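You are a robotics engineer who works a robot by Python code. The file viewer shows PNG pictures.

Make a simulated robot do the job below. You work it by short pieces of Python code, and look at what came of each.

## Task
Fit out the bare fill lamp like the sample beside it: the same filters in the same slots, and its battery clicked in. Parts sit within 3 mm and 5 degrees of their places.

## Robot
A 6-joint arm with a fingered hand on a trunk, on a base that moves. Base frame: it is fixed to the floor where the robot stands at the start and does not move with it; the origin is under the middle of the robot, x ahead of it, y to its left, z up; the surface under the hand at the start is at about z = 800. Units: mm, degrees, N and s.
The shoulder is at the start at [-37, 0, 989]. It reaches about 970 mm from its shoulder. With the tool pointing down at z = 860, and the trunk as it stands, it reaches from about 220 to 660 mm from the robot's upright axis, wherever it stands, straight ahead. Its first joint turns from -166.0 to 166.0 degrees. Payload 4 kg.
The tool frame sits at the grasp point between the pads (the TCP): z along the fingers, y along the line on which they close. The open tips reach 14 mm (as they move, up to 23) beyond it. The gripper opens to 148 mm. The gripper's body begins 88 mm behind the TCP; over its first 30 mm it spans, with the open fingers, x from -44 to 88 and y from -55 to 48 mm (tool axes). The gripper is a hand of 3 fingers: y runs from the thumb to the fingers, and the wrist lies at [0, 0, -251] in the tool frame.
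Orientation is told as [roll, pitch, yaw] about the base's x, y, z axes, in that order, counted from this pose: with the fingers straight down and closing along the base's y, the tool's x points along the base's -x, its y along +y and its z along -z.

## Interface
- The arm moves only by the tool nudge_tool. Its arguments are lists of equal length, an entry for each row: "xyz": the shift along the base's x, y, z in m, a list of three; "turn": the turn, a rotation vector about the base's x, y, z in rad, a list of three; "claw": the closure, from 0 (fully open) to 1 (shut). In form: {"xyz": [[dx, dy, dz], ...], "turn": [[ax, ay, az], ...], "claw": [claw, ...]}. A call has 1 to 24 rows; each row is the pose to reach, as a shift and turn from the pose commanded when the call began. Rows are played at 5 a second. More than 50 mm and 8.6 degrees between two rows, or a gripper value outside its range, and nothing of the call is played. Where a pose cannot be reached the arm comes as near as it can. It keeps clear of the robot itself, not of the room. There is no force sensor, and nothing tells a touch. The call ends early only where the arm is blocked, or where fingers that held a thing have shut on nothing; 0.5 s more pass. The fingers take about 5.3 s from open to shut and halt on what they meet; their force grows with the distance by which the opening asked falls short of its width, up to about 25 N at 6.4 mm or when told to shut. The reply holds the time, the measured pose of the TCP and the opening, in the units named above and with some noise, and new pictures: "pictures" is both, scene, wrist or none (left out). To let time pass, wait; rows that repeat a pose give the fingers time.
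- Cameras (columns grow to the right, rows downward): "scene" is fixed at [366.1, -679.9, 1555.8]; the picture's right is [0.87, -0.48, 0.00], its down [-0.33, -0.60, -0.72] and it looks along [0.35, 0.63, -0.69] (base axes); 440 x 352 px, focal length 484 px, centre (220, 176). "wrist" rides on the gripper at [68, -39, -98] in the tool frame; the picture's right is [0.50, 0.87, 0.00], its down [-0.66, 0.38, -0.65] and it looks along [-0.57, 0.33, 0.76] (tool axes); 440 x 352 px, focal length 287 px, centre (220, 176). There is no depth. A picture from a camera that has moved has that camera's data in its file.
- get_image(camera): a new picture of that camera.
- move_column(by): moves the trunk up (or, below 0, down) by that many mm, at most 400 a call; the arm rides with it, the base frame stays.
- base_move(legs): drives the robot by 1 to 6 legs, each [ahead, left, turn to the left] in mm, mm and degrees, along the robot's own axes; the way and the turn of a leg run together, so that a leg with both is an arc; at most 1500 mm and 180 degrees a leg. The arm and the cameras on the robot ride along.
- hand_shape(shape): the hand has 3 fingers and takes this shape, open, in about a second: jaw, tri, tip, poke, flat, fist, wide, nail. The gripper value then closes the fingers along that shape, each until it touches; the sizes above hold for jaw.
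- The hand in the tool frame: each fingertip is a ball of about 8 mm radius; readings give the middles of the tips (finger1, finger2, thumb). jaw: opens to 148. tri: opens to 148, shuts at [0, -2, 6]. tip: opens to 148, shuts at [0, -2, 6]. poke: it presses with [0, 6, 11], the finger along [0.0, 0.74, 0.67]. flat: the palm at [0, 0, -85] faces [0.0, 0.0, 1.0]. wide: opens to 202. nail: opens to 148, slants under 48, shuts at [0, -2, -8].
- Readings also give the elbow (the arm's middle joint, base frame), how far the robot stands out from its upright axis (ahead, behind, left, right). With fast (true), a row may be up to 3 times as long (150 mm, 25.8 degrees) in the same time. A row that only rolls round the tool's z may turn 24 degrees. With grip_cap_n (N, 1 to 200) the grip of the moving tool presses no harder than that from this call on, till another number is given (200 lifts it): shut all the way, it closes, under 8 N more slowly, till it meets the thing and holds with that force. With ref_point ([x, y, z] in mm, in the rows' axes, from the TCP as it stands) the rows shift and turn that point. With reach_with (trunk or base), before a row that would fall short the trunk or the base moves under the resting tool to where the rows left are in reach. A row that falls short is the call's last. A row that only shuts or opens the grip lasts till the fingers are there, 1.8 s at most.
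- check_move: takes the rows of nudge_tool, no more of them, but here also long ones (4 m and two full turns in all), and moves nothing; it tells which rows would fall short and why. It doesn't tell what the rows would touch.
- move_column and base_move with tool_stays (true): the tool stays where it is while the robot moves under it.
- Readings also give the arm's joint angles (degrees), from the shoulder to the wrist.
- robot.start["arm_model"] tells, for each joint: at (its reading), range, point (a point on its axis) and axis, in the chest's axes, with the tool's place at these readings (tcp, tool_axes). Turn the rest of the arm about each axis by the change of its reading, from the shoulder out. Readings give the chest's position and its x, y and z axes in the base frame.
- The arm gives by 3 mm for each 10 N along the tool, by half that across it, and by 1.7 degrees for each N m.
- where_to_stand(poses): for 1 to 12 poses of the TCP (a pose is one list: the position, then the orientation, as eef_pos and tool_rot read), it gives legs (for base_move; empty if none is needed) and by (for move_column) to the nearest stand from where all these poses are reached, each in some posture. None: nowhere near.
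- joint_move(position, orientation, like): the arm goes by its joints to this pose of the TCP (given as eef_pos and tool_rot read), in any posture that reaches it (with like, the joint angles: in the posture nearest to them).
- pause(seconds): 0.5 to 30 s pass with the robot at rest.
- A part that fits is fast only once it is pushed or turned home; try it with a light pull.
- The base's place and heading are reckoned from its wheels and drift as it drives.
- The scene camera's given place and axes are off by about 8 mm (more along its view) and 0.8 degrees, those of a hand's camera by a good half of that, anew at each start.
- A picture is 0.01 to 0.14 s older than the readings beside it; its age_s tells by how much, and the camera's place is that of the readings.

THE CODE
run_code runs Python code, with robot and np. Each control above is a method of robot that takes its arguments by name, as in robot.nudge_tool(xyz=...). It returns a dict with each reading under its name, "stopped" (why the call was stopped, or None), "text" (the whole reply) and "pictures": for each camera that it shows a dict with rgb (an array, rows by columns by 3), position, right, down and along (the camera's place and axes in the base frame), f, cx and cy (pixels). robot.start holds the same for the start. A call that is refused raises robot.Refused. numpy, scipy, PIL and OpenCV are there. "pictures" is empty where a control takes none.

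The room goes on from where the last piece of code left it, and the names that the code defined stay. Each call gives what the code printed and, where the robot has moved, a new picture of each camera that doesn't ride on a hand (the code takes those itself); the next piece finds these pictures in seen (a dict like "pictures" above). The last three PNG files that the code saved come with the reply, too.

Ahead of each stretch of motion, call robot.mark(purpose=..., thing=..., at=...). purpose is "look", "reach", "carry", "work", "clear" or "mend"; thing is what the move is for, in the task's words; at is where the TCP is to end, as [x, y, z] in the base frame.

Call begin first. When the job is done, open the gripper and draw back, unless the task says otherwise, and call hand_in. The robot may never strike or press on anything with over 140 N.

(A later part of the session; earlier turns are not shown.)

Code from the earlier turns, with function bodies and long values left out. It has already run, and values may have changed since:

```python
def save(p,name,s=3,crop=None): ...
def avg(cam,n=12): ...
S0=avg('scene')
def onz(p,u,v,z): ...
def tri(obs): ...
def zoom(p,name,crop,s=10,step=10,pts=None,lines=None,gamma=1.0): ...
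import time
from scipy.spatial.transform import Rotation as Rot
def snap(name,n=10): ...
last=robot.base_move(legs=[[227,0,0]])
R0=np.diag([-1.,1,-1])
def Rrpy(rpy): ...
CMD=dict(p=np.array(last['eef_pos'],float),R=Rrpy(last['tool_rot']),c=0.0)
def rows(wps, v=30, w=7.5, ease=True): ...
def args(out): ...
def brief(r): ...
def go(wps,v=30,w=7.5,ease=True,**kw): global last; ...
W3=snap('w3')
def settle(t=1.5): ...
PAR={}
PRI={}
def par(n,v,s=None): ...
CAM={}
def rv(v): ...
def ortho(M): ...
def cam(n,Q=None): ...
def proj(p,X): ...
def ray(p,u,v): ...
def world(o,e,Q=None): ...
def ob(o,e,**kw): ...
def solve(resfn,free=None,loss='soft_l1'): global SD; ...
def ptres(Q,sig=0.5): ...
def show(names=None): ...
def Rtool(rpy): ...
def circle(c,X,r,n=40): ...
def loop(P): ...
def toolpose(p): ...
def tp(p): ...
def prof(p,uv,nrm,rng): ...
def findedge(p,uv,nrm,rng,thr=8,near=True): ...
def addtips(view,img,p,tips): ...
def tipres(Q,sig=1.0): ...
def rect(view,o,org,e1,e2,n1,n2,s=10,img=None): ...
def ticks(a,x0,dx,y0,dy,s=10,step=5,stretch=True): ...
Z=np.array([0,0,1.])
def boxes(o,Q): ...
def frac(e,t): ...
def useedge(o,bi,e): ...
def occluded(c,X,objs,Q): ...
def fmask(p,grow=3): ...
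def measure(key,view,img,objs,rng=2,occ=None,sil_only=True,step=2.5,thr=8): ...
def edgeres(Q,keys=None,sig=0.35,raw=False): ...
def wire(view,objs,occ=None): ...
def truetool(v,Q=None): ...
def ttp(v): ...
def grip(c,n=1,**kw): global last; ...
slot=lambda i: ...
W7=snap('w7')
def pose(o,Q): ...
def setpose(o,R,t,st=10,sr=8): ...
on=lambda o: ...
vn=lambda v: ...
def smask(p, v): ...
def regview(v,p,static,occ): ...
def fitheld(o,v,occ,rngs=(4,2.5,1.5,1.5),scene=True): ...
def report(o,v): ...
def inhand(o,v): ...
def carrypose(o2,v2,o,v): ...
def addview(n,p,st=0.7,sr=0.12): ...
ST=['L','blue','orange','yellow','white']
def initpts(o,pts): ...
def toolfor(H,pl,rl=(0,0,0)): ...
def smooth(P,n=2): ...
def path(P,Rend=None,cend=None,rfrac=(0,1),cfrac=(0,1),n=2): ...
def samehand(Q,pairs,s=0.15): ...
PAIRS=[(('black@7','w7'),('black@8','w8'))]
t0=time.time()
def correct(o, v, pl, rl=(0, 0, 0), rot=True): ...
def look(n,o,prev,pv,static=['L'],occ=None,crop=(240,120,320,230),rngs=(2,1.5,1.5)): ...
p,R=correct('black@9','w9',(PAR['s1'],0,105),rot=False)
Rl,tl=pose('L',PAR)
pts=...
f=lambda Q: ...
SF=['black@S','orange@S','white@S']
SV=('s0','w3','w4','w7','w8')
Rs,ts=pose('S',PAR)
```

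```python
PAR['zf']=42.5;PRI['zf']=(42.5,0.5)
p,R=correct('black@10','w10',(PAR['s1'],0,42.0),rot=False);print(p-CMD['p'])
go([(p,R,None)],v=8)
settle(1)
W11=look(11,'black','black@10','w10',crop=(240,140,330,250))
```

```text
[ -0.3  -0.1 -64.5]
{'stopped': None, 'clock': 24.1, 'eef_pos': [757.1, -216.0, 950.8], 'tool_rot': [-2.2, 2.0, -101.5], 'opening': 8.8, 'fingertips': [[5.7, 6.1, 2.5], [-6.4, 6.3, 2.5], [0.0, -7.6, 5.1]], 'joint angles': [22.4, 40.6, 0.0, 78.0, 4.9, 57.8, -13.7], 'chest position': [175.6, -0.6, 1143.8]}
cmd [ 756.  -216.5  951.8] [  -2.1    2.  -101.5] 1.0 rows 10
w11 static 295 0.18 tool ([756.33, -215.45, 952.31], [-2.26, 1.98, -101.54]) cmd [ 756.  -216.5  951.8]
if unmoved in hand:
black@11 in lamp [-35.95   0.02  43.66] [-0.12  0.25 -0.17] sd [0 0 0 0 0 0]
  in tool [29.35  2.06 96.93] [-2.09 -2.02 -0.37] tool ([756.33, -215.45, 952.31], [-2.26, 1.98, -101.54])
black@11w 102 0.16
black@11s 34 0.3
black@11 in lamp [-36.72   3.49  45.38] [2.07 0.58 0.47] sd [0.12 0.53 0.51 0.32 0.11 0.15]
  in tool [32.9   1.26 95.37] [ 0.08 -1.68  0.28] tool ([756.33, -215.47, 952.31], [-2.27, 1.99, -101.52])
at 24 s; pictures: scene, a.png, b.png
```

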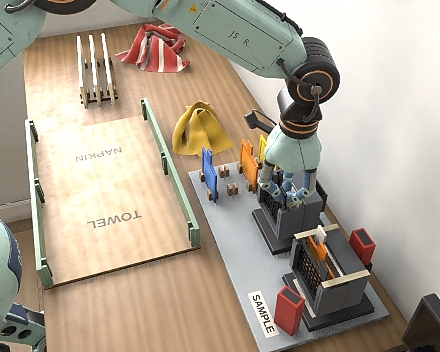

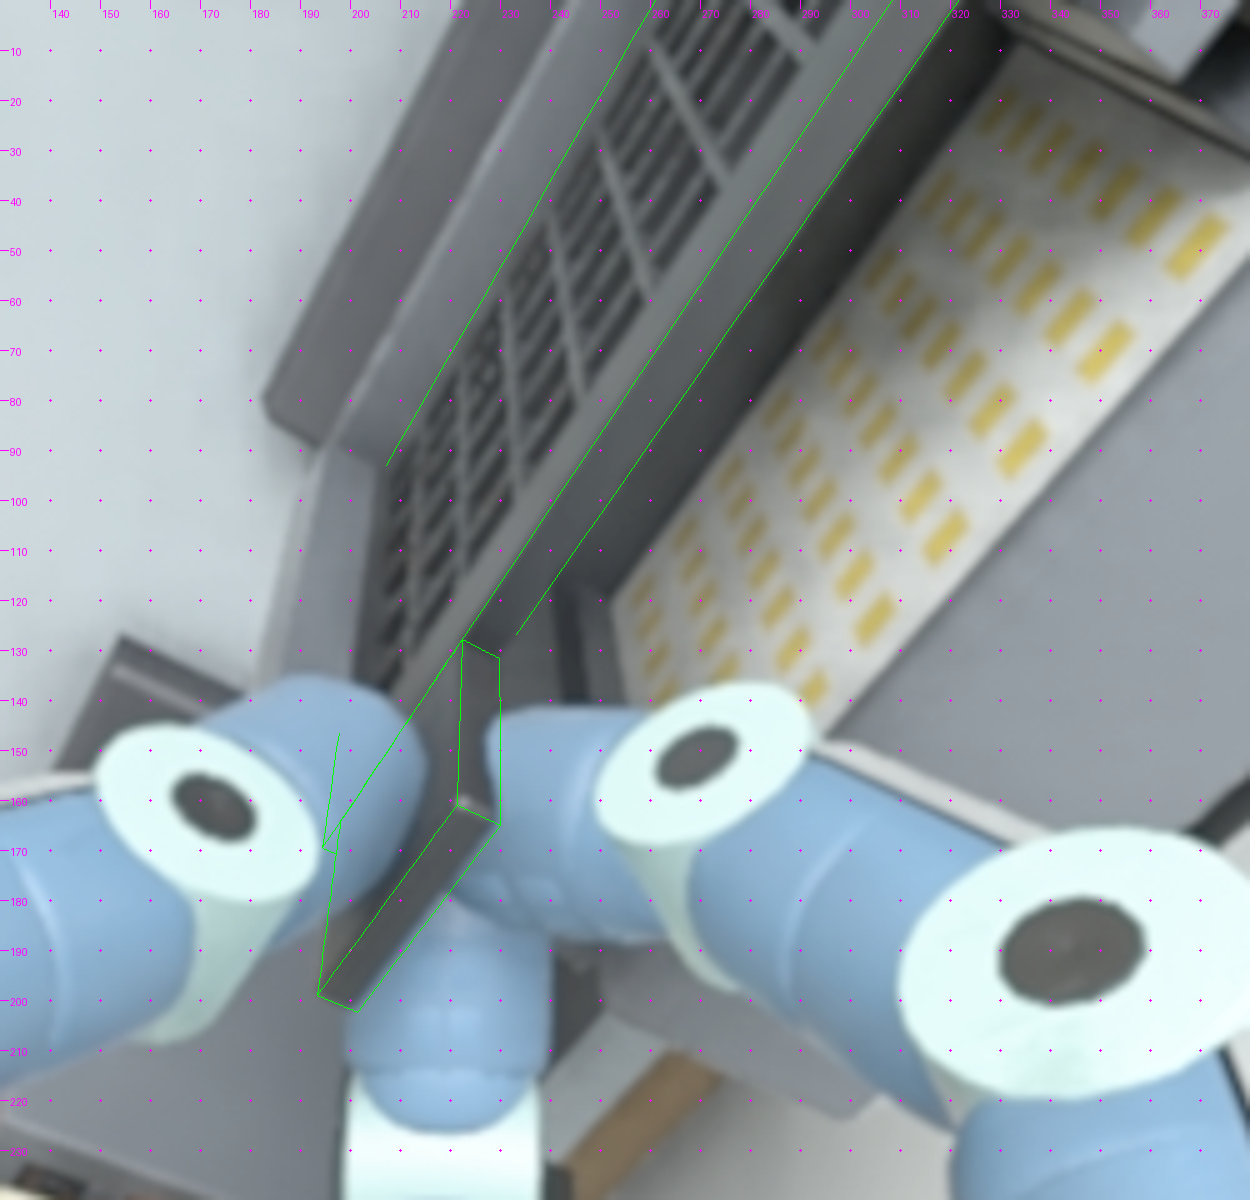

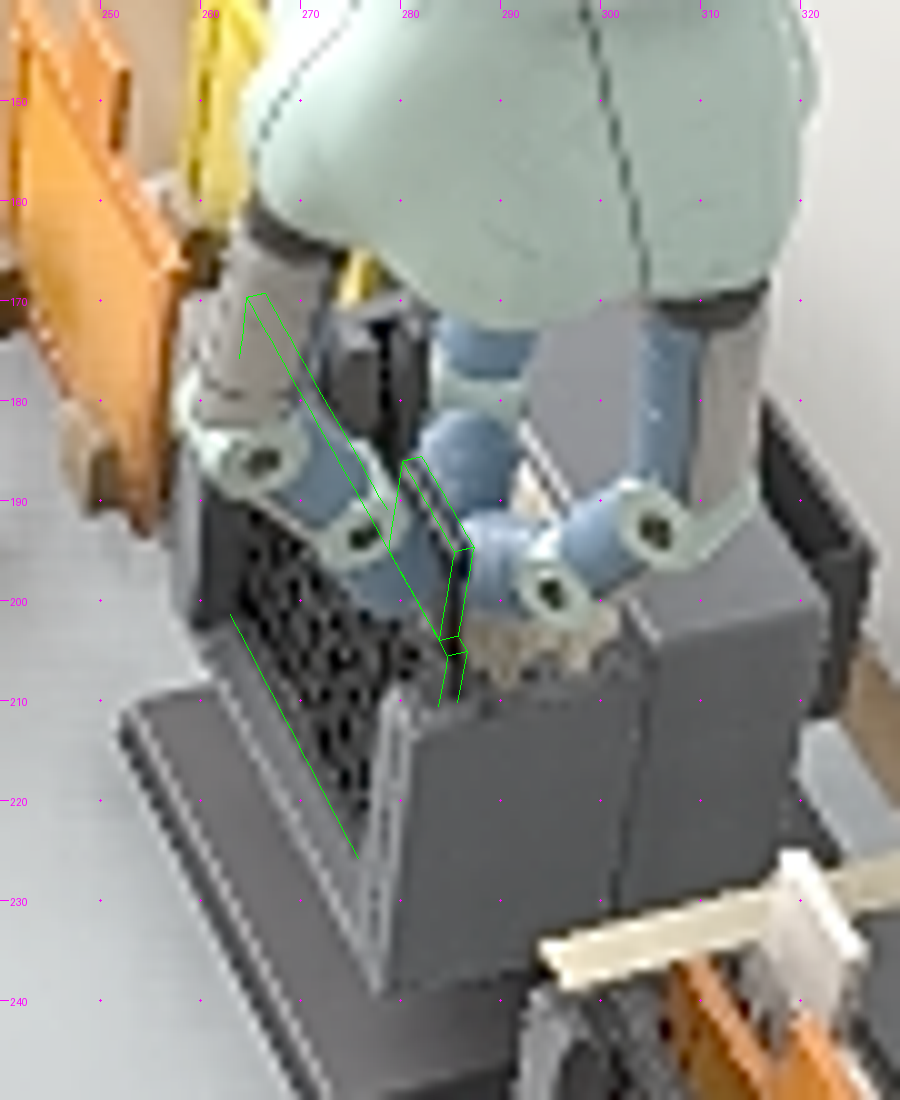

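```python
A=pose('L',PAR)[0][:,0];B=pose('L',PAR)[0][:,1]
robot.mark(purpose='clear',thing='black grid filter',at=[float(x) for x in CMD['p']+Z*35])
grip(0.77,1)
g=np.array([PAR['orangex'],PAR['orangey'],0])+2.0*A; print(g)
robot.mark(purpose='reach',thing='orange filter',at=[float(g[0]),float(g[1]),910.5])
p=CMD['p']
go(path([p+Z*45,p+Z*50+B*90+A*5,g+Z*985,g+Z*942],[-2.1,0,-101.7],rfrac=(0.15,0.9)),v=22)
settle(1)
W12=snap('w12');addview('w12',W12); save(W12,'w.png',3)
Rl,tl=pose('L',PAR);setpose('black@L',Rl,tl+Rl@[PAR['s1'],0,43],3,0.5)
regview('w12',W12,ST,ST+['black@L']);fitheld('black@L','w12',ST+['black@L'],(2,1.5))
Rt,t=truetool('w12');print(Rt.T@(world('orange','0,0,H+th')-t))
zoom(W12['scene'],'b.png',(215,110,330,250),8,lines=wire('s0',['black@L'],['L','black@L']),gamma=0.7)
```

```text
{'stopped': None, 'clock': 25.2, 'eef_pos': [756.9, -216.6, 950.3], 'tool_rot': [-2.2, 2.0, -101.5], 'opening': 35.0, 'fingertips': [[20.0, 12.6, 6.0], [-19.6, 11.6, 5.0], [0.0, -24.7, 4.6]], 'joint angles': [22.4, 40.7, 0.0, 78.1, 4.9, 57.7, -13.7], 'chest position': [175.8, -0.7, 1143.7]}
[801.7 -32.5   0. ]
{'stopped': None, 'clock': 28.3, 'eef_pos': [803.1, -32.3, 941.6], 'tool_rot': [-2.2, 0.0, -101.5], 'opening': 34.8, 'fingertips': [[20.9, 13.7, 6.4], [-21.4, 13.1, 5.8], [0.0, -24.7, 4.6]], 'joint angles': [3.2, 41.5, 0.0, 77.1, 0.9, 56.8, 7.9], 'chest position': [175.8, -0.7, 1143.8]}
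cmd [801.7 -32.5 942. ] [  -2.1   -0.  -101.7] 0.77 rows 13
w12 static 759 0.26 tool ([801.9, -32.21, 942.86], [-2.23, 0.01, -101.45]) cmd [801.7 -32.5 942. ]
black@Lw 46 0.18
black@Ls 48 0.13
black@L in lamp [-36.62   0.78  43.34] [0.15 0.02 0.01] sd [0.32 0.82 0.47 0.43 0.21 0.12]
  in tool [-155.21   -7.29   87.04] [ 0.14 -2.2  -0.24] tool ([801.89, -32.21, 942.86], [-2.22, 0.02, -101.45])
[-0.3  2.4 27.5]
at 28 s; pictures: scene, w.png, b.png
```

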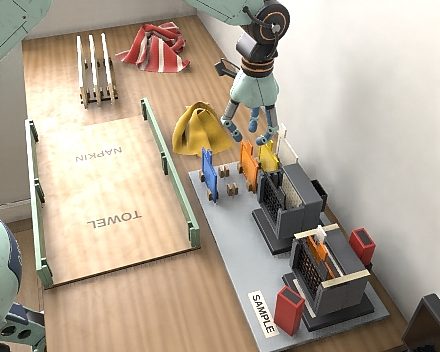

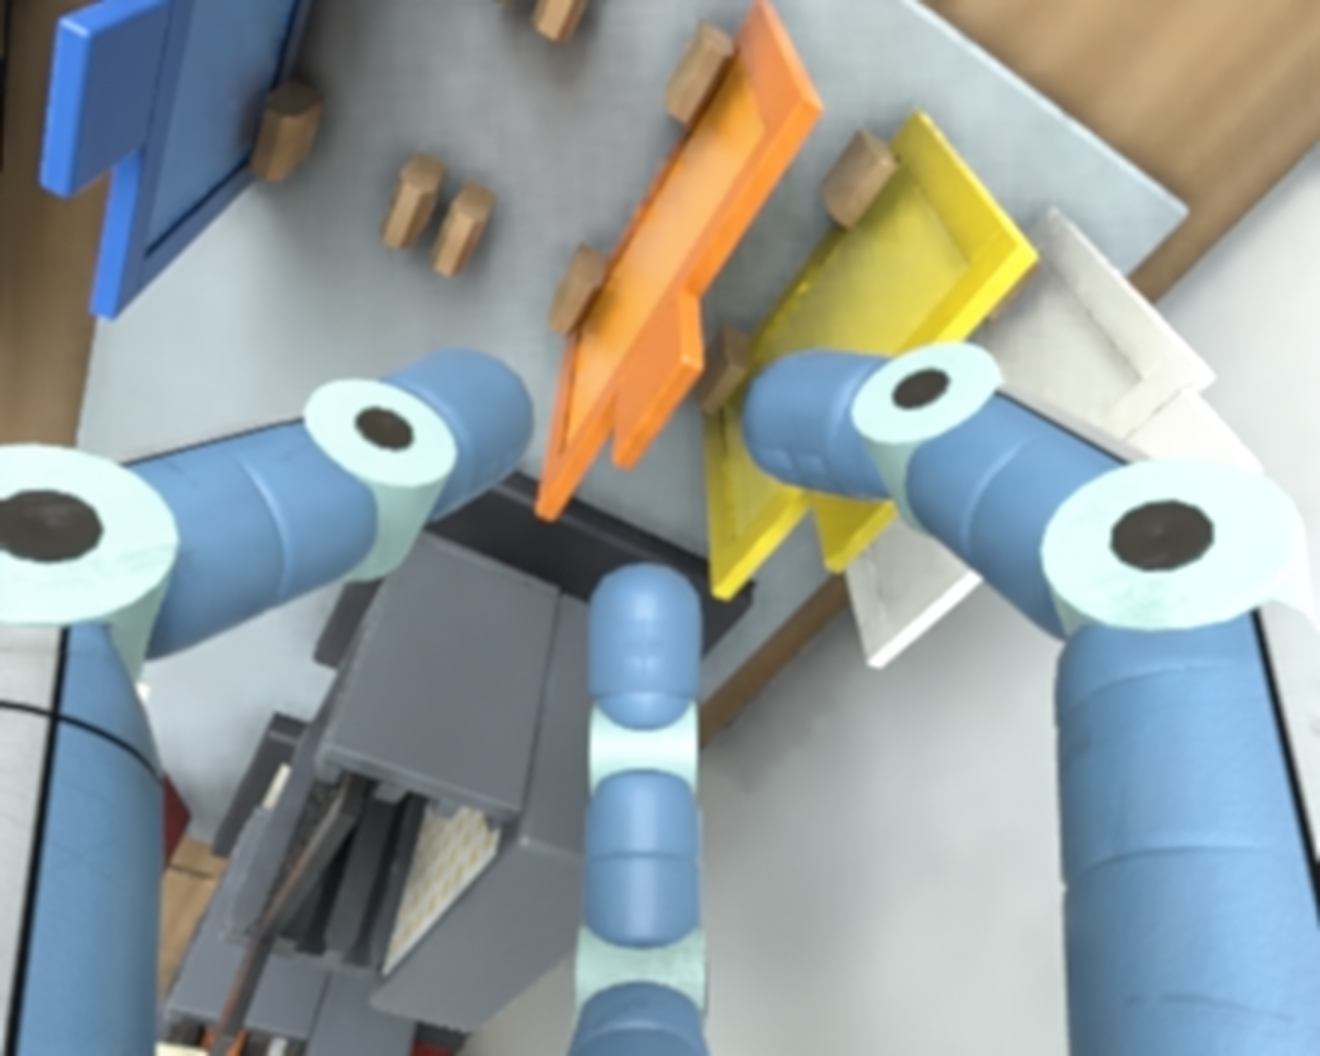

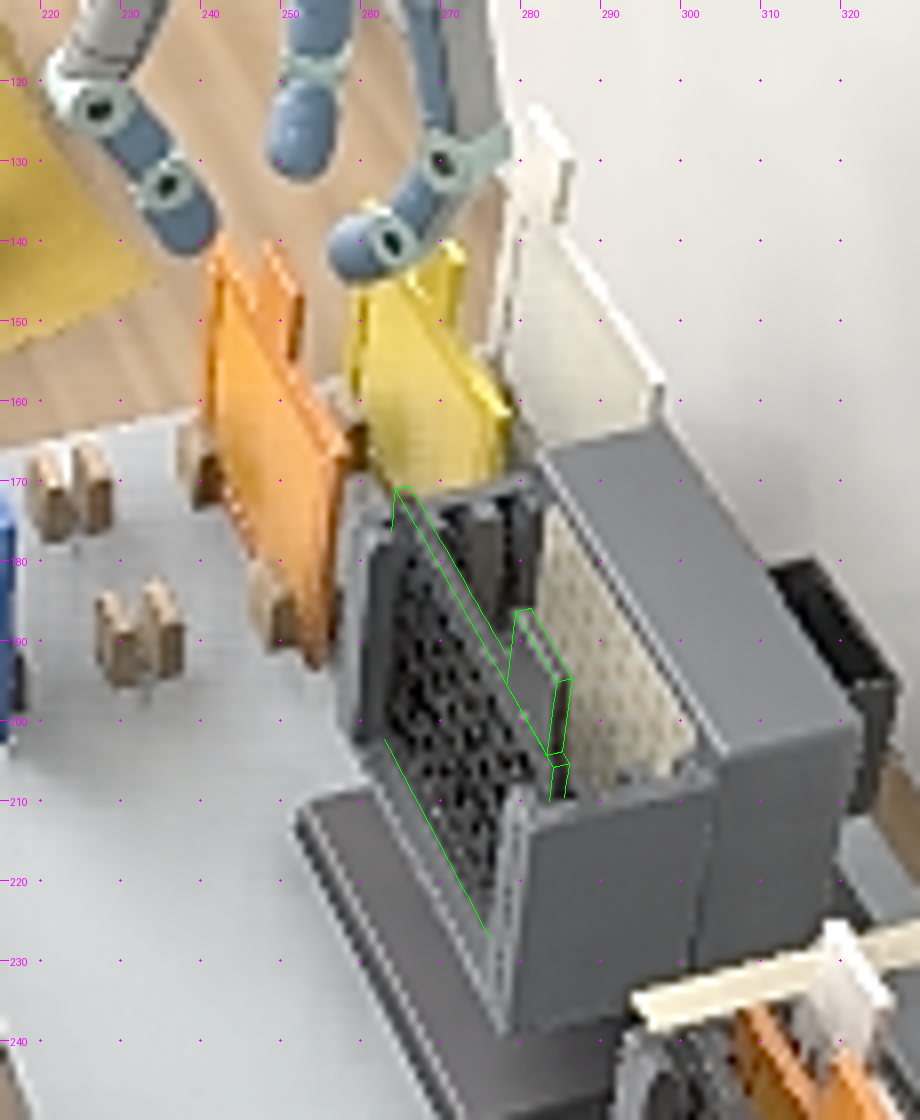

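```python
go([(g+Z*910.0-0.3*B,None,None)],v=8)
grip(1.0,1,grip_cap_n=18)
settle(1)
W13=snap('w13');addview('w13',W13); save(W13,'w.png',2)
```

```text
{'stopped': None, 'clock': 29.8, 'eef_pos': [803.4, -32.1, 908.7], 'tool_rot': [-2.2, 0.0, -101.5], 'opening': 34.8, 'fingertips': [[20.9, 13.7, 6.4], [-21.4, 13.1, 5.8], [0.0, -24.7, 4.6]], 'joint angles': [3.2, 44.3, 0.0, 77.7, 0.9, 53.4, 7.8], 'chest position': [175.8, -0.7, 1143.7]}
cmd [801.7 -32.8 910. ] [  -2.1   -0.  -101.7] 0.77 rows 6
{'stopped': None, 'clock': 31.9, 'eef_pos': [803.3, -32.1, 908.3], 'tool_rot': [-2.2, 0.0, -101.5], 'opening': 1.2, 'fingertips': [[4.4, 5.8, 5.6], [-5.2, 4.8, 5.0], [0.5, -10.0, 5.2]], 'joint angles': [3.2, 44.3, 0.0, 77.7, 0.9, 53.4, 7.8], 'chest position': [175.8, -0.7, 1143.7]}
at 32 s; pictures: scene, w.png
```

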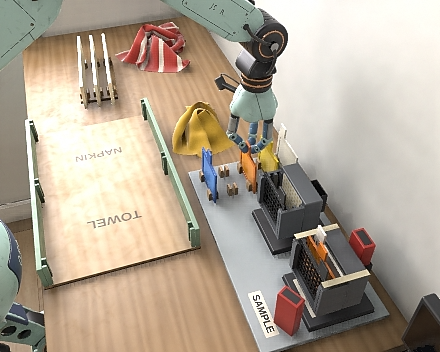

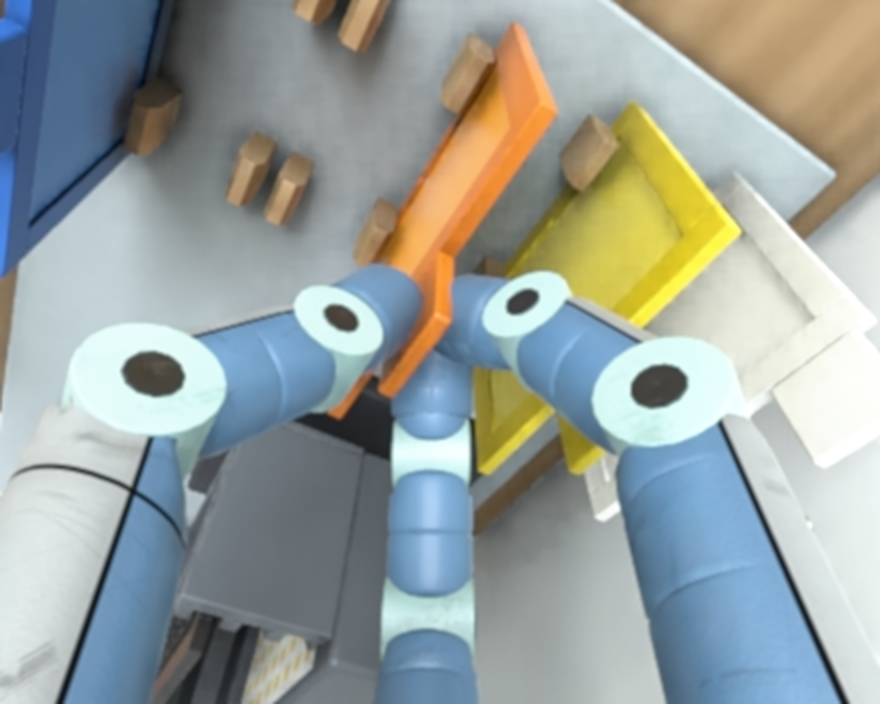

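```python
Hh=(np.array([[0,1,0],[1,0,0],[0,0,-1.]])@rv([0,-1.6,0]),np.array([0,0.5,97.2]))
p,R=toolfor(Hh,(PAR['s1']+PAR['sp'],0,43))
robot.mark(purpose='carry',thing='orange filter',at=[float(x) for x in p])
p0=CMD['p']
P=[p0+Z*50,p0+Z*130+A*3]+[toolfor(Hh,q)[0] for q in((-21,50,138),(-22.4,0,123))]
go(path(P,R,rfrac=(0.2,0.9)),v=20)
settle(1)
W14=snap('w14');addview('w14',W14); save(W14,'w.png',2)
def fromhand(o,v,Hh):
    Rt,tt=truetool(v);setpose(o,Rt@Hh[0],tt+Rt@Hh[1])
fromhand('orange@14','w14',Hh);occ=['L','black@L','orange@14']
regview('w14',W14,['L','black@L'],occ);fromhand('orange@14','w14',Hh);fitheld('orange@14','w14',occ,(5,3,2,1.5))
zoom(W14,'a.png',(130,0,380,240),5,lines=wire('w14',['orange@14','black@L'],occ),gamma=0.7)
zoom(W14['scene'],'b.png',(240,120,320,230),10,lines=wire('s0',['orange@14'],occ),gamma=0.7)
```

```text
{'stopped': None, 'clock': 35.3, 'eef_pos': [776.4, -185.1, 1031.9], 'tool_rot': [-1.6, 0.1, -101.5], 'opening': 1.2, 'fingertips': [[5.6, 4.9, 6.0], [-5.2, 4.8, 5.0], [0.6, -9.4, 5.8]], 'joint angles': [18.5, 35.5, 0.0, 72.9, 2.2, 66.9, -7.8], 'chest position': [175.8, -0.9, 1143.7]}
cmd [ 776.6 -186.3 1033. ] [  -1.6    0.  -101.7] 1.0 rows 15
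w14 static 313 0.31 tool ([774.86, -184.84, 1031.04], [-1.7, 0.09, -101.58]) cmd [ 776.6 -186.3 1033. ]
orange@14w 131 0.11
orange@14s 66 0.14
orange@14 in lamp [-23.91   0.33 121.92] [-0.82 -0.77 -0.99] sd [0.12 0.17 0.27 0.15 0.09 0.12]
  in tool [-0.9   1.12 96.36] [-0.89 -2.46 -1.12] tool ([774.84, -184.81, 1031.06], [-1.69, 0.09, -101.57])
at 35 s; pictures: scene, w.png, a.png, b.png
```

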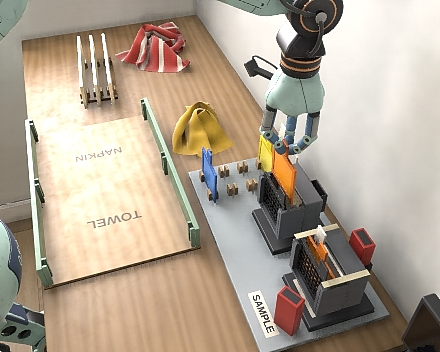

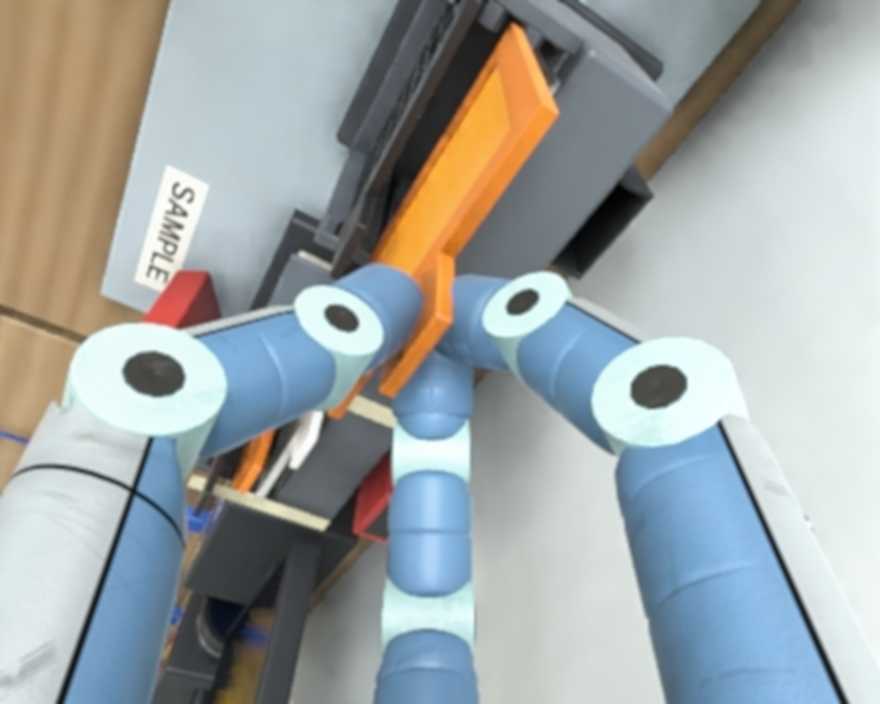

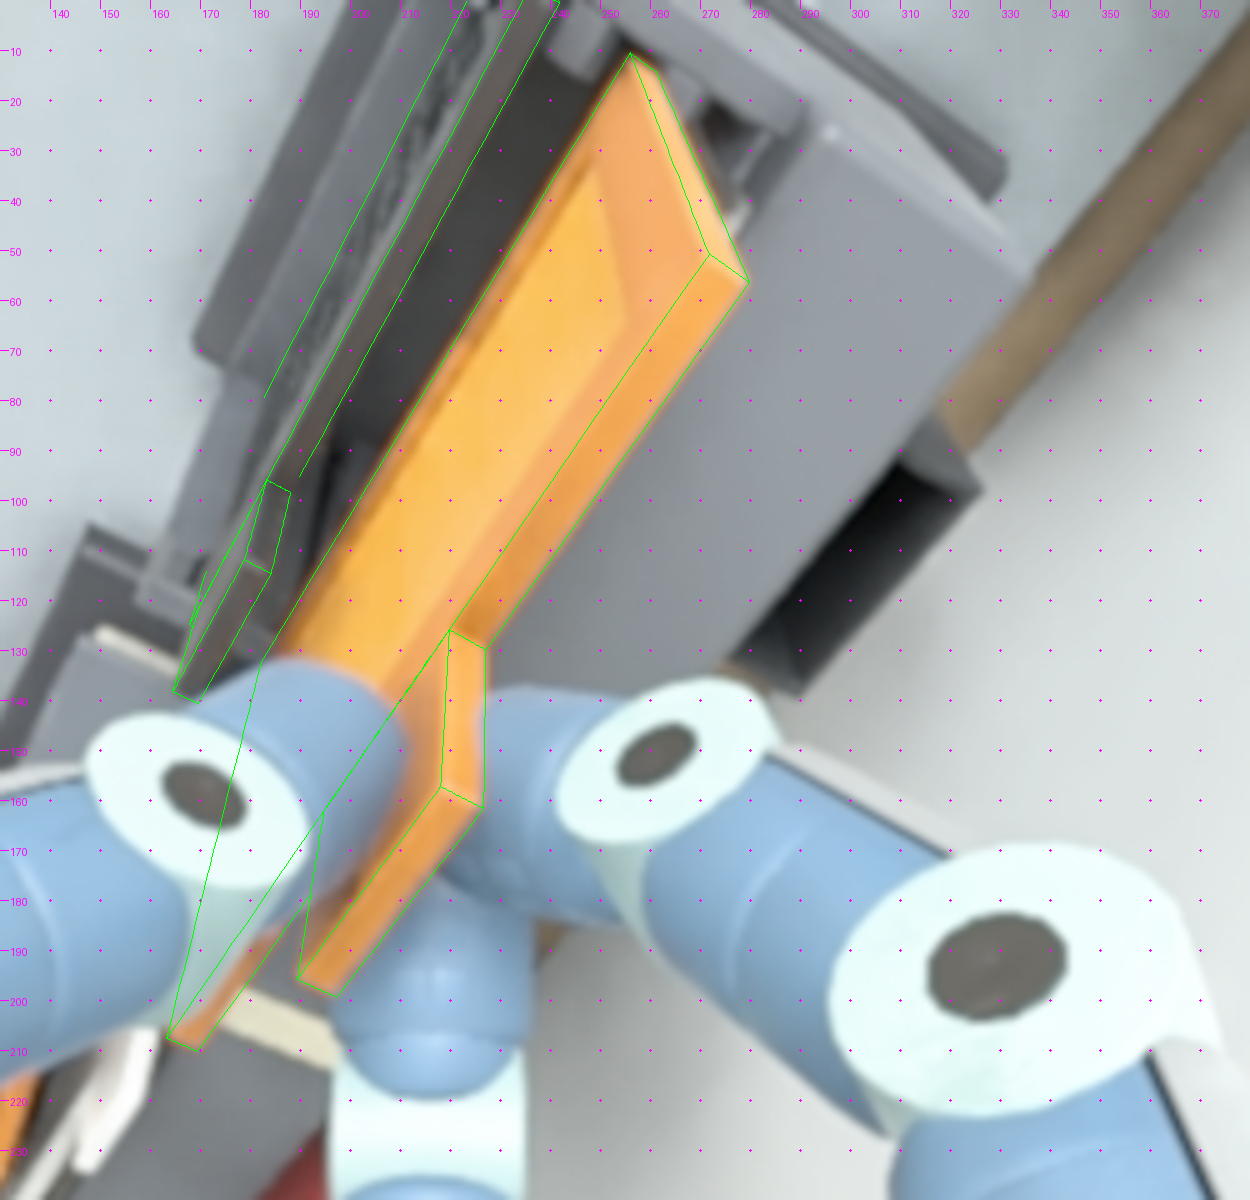

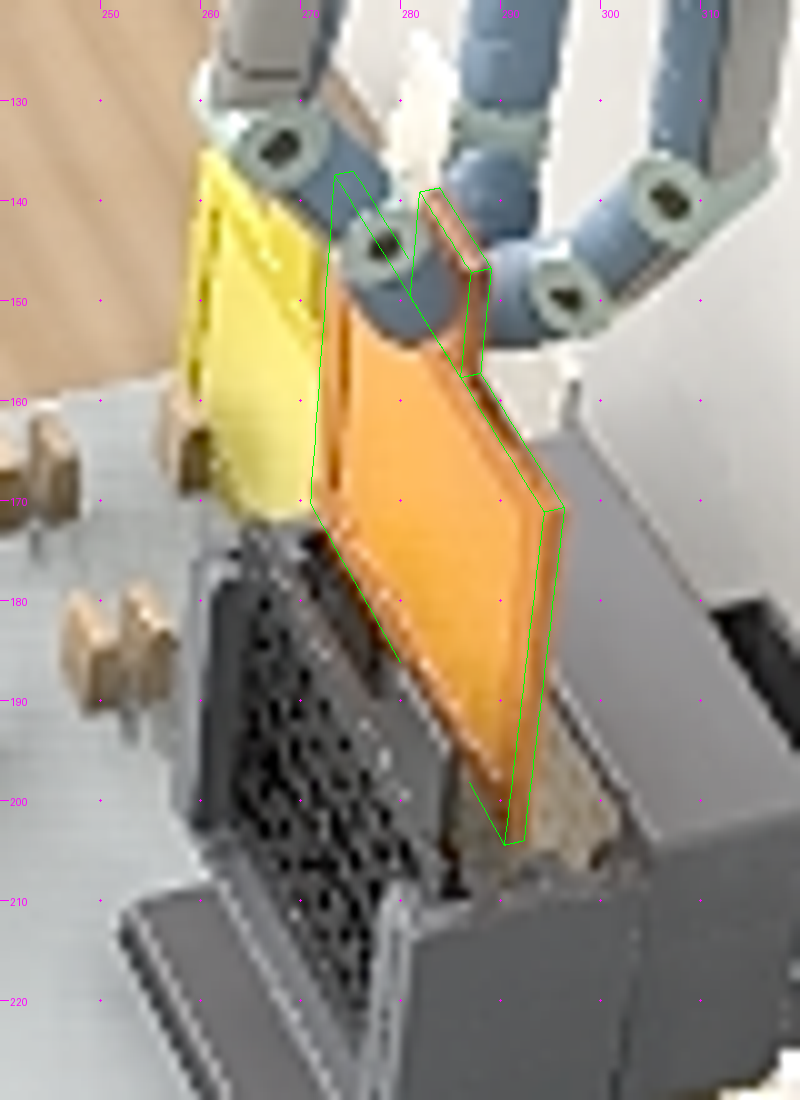

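```python
s2=PAR['s1']+PAR['sp']
p,R=correct('orange@14','w14',(s2-0.3,0,114.0));print(p-CMD['p'])
go([(p,R,None)],v=3.5)
settle(1)
W15=look(15,'orange','orange@14','w14',['L','black@L'])
```

```text
[ 2.  -2.1 -8. ]
{'stopped': None, 'clock': 36.5, 'eef_pos': [779.6, -188.9, 1025.4], 'tool_rot': [-2.4, 0.9, -100.5], 'opening': 1.2, 'fingertips': [[5.6, 4.9, 6.0], [-5.2, 4.8, 5.0], [0.6, -9.4, 5.8]], 'joint angles': [18.9, 37.1, 0.0, 71.4, 2.8, 67.6, -9.3], 'chest position': [175.9, -0.8, 1143.8]}
cmd [ 778.6 -188.4 1025. ] [  -2.4    0.8 -100.7] 1.0 rows 4
w15 static 321 0.28 tool ([777.73, -187.89, 1022.87], [-2.47, 0.82, -100.63]) cmd [ 778.6 -188.4 1025. ]
if unmoved in hand:
orange@15 in lamp [-21.77  -0.91 113.76] [-0.09  0.01 -0.04] sd [0 0 0 0 0 0]
  in tool [-0.9   1.12 96.36] [-0.89 -2.46 -1.12] tool ([777.73, -187.89, 1022.87], [-2.47, 0.82, -100.63])
orange@15w 131 0.08
orange@15s 70 0.18
orange@15 in lamp [-21.82  -0.87 114.18] [-0.23 -0.03 -0.06] sd [0.11 0.16 0.26 0.15 0.09 0.12]
  in tool [-0.9   1.07 96.03] [-1.   -2.49 -1.15] tool ([777.71, -187.79, 1022.95], [-2.45, 0.79, -100.63])
at 36 s; pictures: scene, a.png, b.png
```

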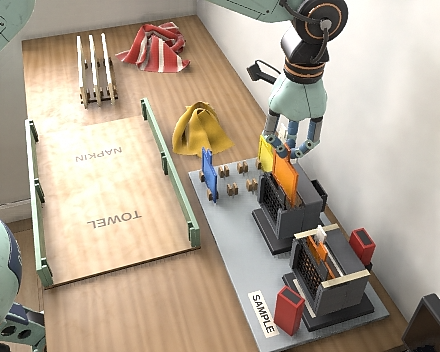

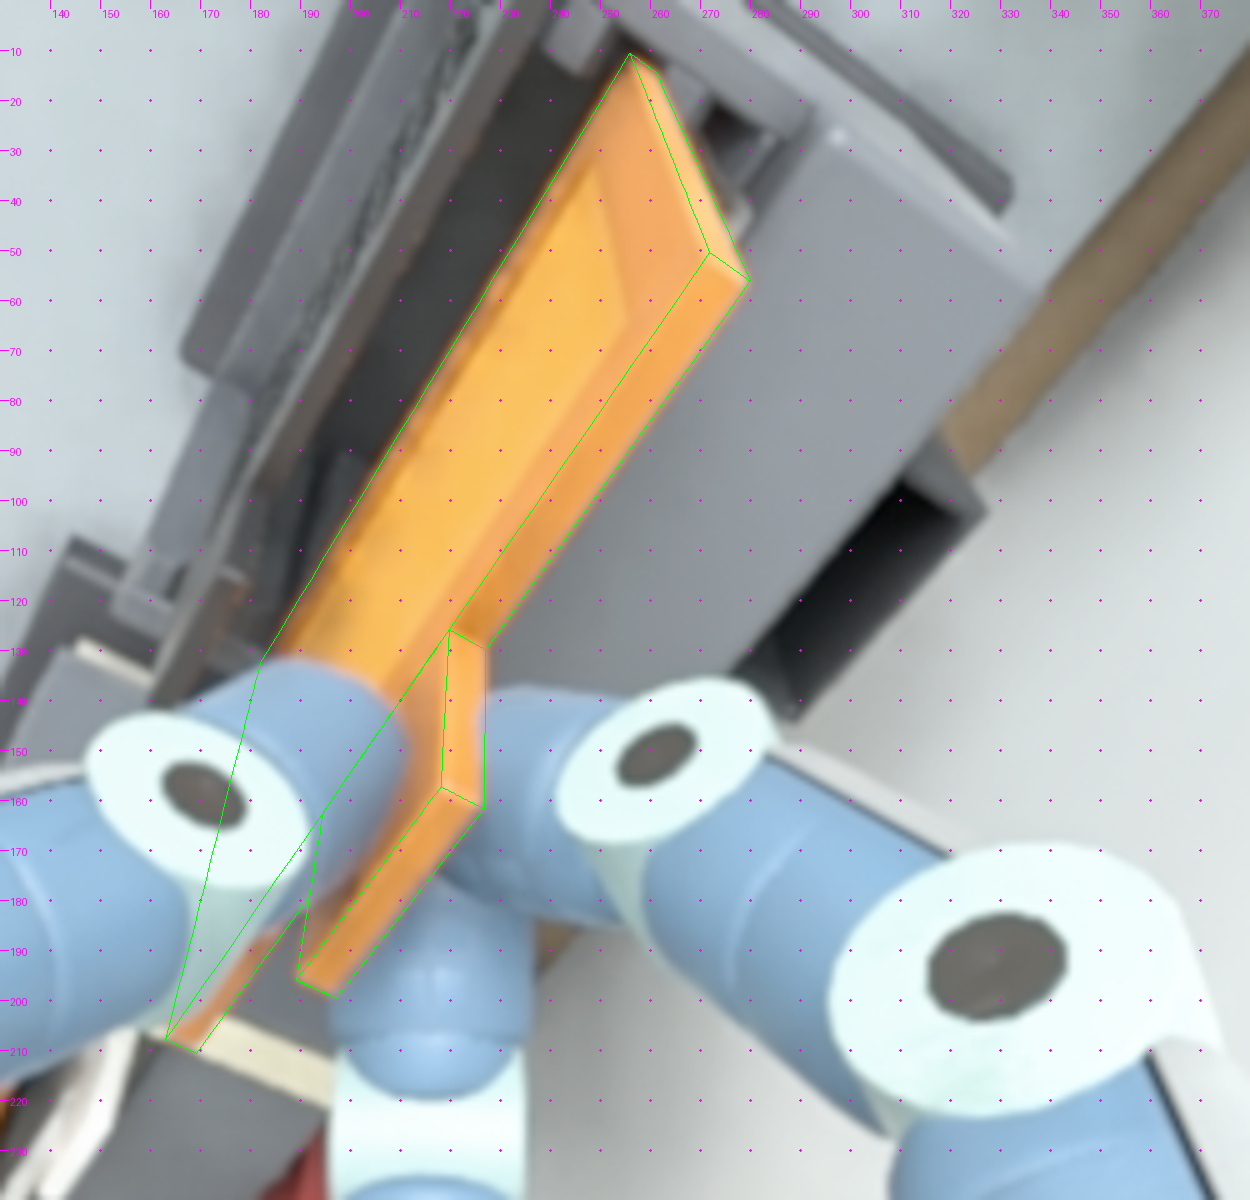

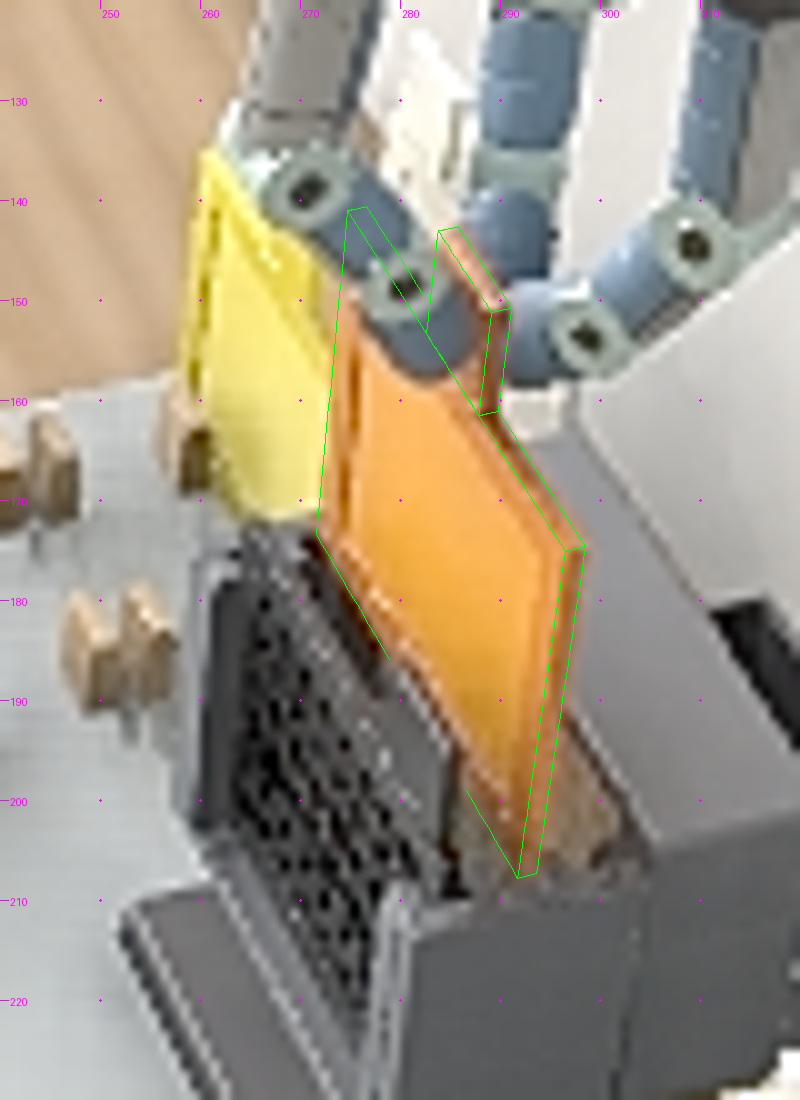

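```python
p,R=correct('orange@15','w15',(s2-0.2,0.1,104.0),rot=False);print(p-CMD['p'])
def play(out,**kw):
    global last
    a=args(out);ch=robot.check_move(**a);assert 'every row' in ch['text'],ch['text']
    last=robot.nudge_tool(**a,**kw);CMD['p'],CMD['R'],CMD['c']=out[-1];brief(last);print('cmd',CMD['p'])
    if last['stopped']: print(last['text'])
play([(p+Z*dz,R,1.0) for dz in(9.5,7.5,4,0)])
settle(1)
W16=look(16,'orange','orange@15','w15',['L','black@L'])
```

```text
[ -0.6   1.1 -10.2]
{'stopped': None, 'clock': 37.8, 'eef_pos': [777.9, -186.5, 1012.9], 'tool_rot': [-2.4, 0.8, -100.6], 'opening': 1.2, 'fingertips': [[5.6, 4.9, 6.0], [-5.2, 4.8, 5.0], [0.6, -9.4, 5.8]], 'joint angles': [18.7, 37.6, 0.0, 72.5, 2.8, 66.1, -9.2], 'chest position': [175.7, -0.7, 1143.7]}
cmd [ 778.  -187.3 1014.8]
w16 static 330 0.3 tool ([776.71, -186.82, 1012.31], [-2.41, 0.85, -100.65]) cmd [ 778.  -187.3 1014.8]
if unmoved in hand:
orange@16 in lamp [-22.92  -0.04 103.54] [-0.18 -0.07 -0.08] sd [0 0 0 0 0 0]
  in tool [-0.9   1.07 96.03] [-1.   -2.49 -1.15] tool ([776.71, -186.82, 1012.31], [-2.41, 0.85, -100.65])
orange@16w 126 0.09
orange@16s 66 0.26
orange@16 in lamp [-22.87  -0.14 103.72] [-0.27 -0.14 -0.19] sd [0.12 0.19 0.29 0.19 0.1  0.13]
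  in tool [-1.01  1.11 95.87] [-1.1  -2.54 -1.25] tool ([776.69, -186.82, 1012.33], [-2.4, 0.85, -100.66])
at 38 s; pictures: scene, a.png, b.png
```

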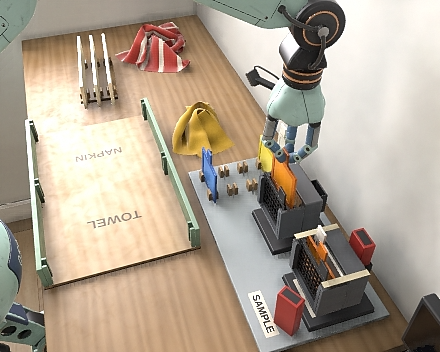

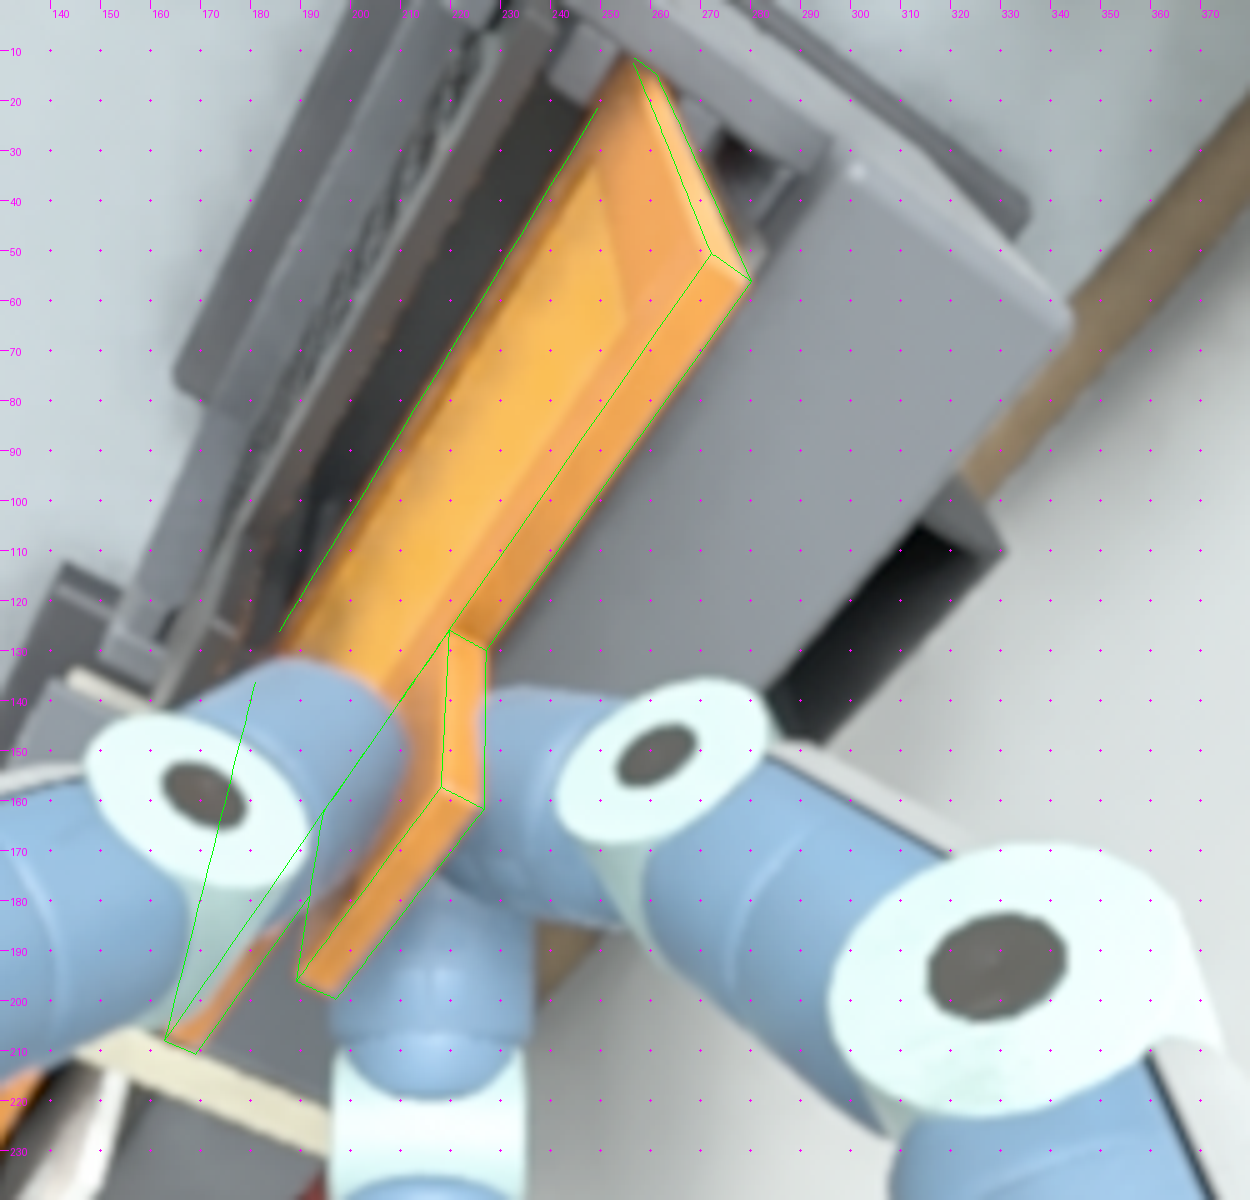

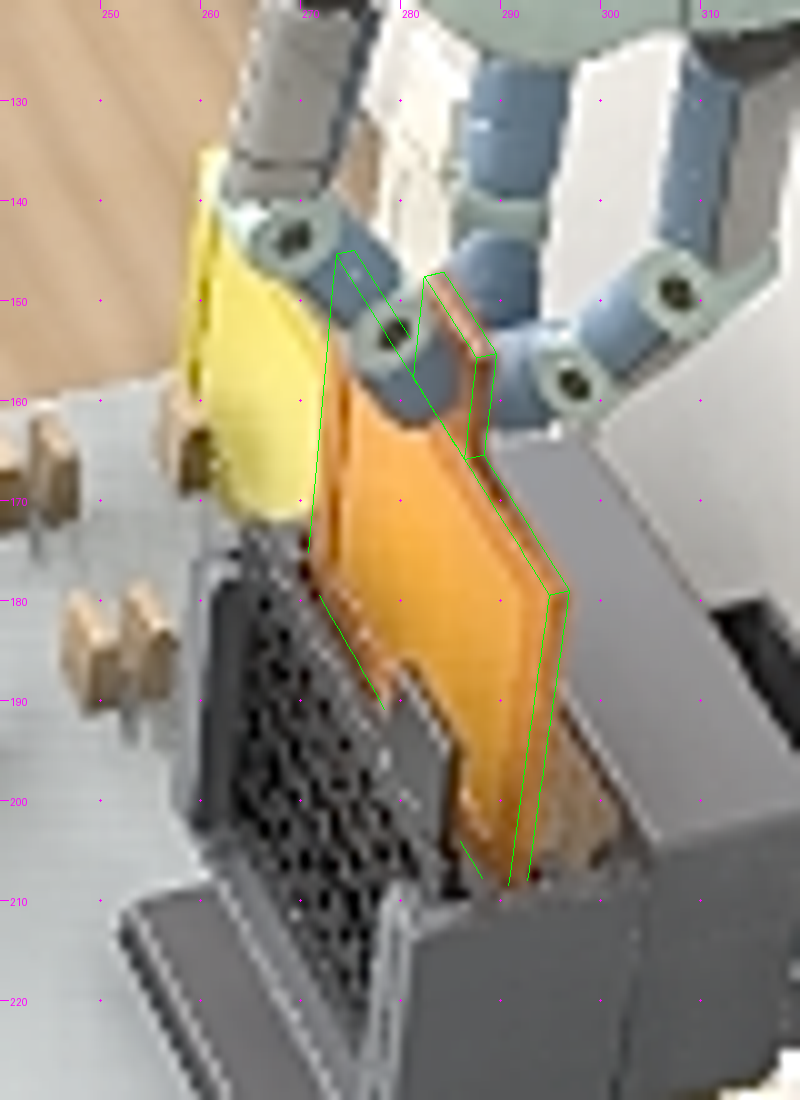

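```python
p,R=correct('orange@16','w16',(s2-0.2,0,42.2),rot=False);print(p-CMD['p'])
go([(p,R,None)],v=8)
settle(1)
W17=look(17,'orange','orange@16','w16',['L','black@L'],crop=(240,140,330,250))
Rl,tl=pose('L',PAR)
inL=lambda X:(np.array(X)-tl)@Rl
for zt in(809.8,806):
  for v,uv in(('w12',(1160/3,300/3)),('w12',(1310/3,153/3)),('w12',(760/3,688/3)),('w3',(720/3,570/3)),('w3',(1150/3,519/3)),('w2',(800/3,757/3)),('w16',(360,42)),('s0',(270,121.7)),('s0',(390,298))):
    print(zt,v,inL(onz(cam(v),*uv,zt)))
print('white',inL(world('white','0,tb,H+th')))
```

```text
[  0.2   0.1 -61.5]
{'stopped': None, 'clock': 39.9, 'eef_pos': [779.2, -186.2, 951.8], 'tool_rot': [-2.4, 0.8, -100.6], 'opening': 1.2, 'fingertips': [[5.6, 4.9, 6.0], [-5.2, 4.8, 5.0], [0.6, -9.4, 5.8]], 'joint angles': [18.5, 41.9, 0.0, 75.1, 3.0, 59.1, -9.4], 'chest position': [175.8, -0.7, 1143.7]}
cmd [ 778.2 -187.2  953.3] [  -2.4    0.8 -100.7] 1.0 rows 9
w17 static 428 0.32 tool ([777.57, -186.39, 952.85], [-2.46, 0.73, -100.63]) cmd [ 778.2 -187.2  953.3]
if unmoved in hand:
orange@17 in lamp [-22.2    0.25  44.24] [-0.4  -0.08 -0.16] sd [0 0 0 0 0 0]
  in tool [-1.01  1.11 95.87] [-1.1  -2.54 -1.25] tool ([777.57, -186.39, 952.85], [-2.46, 0.73, -100.63])
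orange@17w 75 0.08
orange@17s 17 0.17
orange@17 in lamp [-21.06   0.49  43.51] [ 0.09 -0.7  -0.21] sd [0.36 0.48 0.31 0.29 0.23 0.16]
  in tool [-0.81  2.28 96.55] [-0.62 -3.17 -1.28] tool ([777.56, -186.38, 952.86], [-2.46, 0.73, -100.64])
809.8 w12 [103.4 199.9  -3. ]
809.8 w12 [102.8 244.   -3. ]
809.8 w12 [104.6   8.2  -3. ]
809.8 w3 [102.9  71.6  -3. ]
809.8 w3 [ 99.5 285.   -3. ]
809.8 w2 [ 89.  427.4  -3. ]
809.8 w16 [90.6 67.2 -3. ]
809.8 s0 [101.7 340.9  -3. ]
809.8 s0 [ 109.3 -205.5   -3. ]
806 w12 [106.1 199.5  -6.8]
806 w12 [105.5 244.4  -6.8]
806 w12 [107.4   4.6  -6.8]
806 w3 [106.5  71.4  -6.8]
806 w3 [103.1 287.3  -6.8]
806 w2 [ 92.4 431.9  -6.8]
806 w16 [92.5 67.2 -6.8]
806 s0 [103.8 345.5  -6.8]
806 s0 [ 111.5 -203.7   -6.8]
white [ 64.1 188.4 102.5]
at 40 s; pictures: scene, a.png, b.png
```

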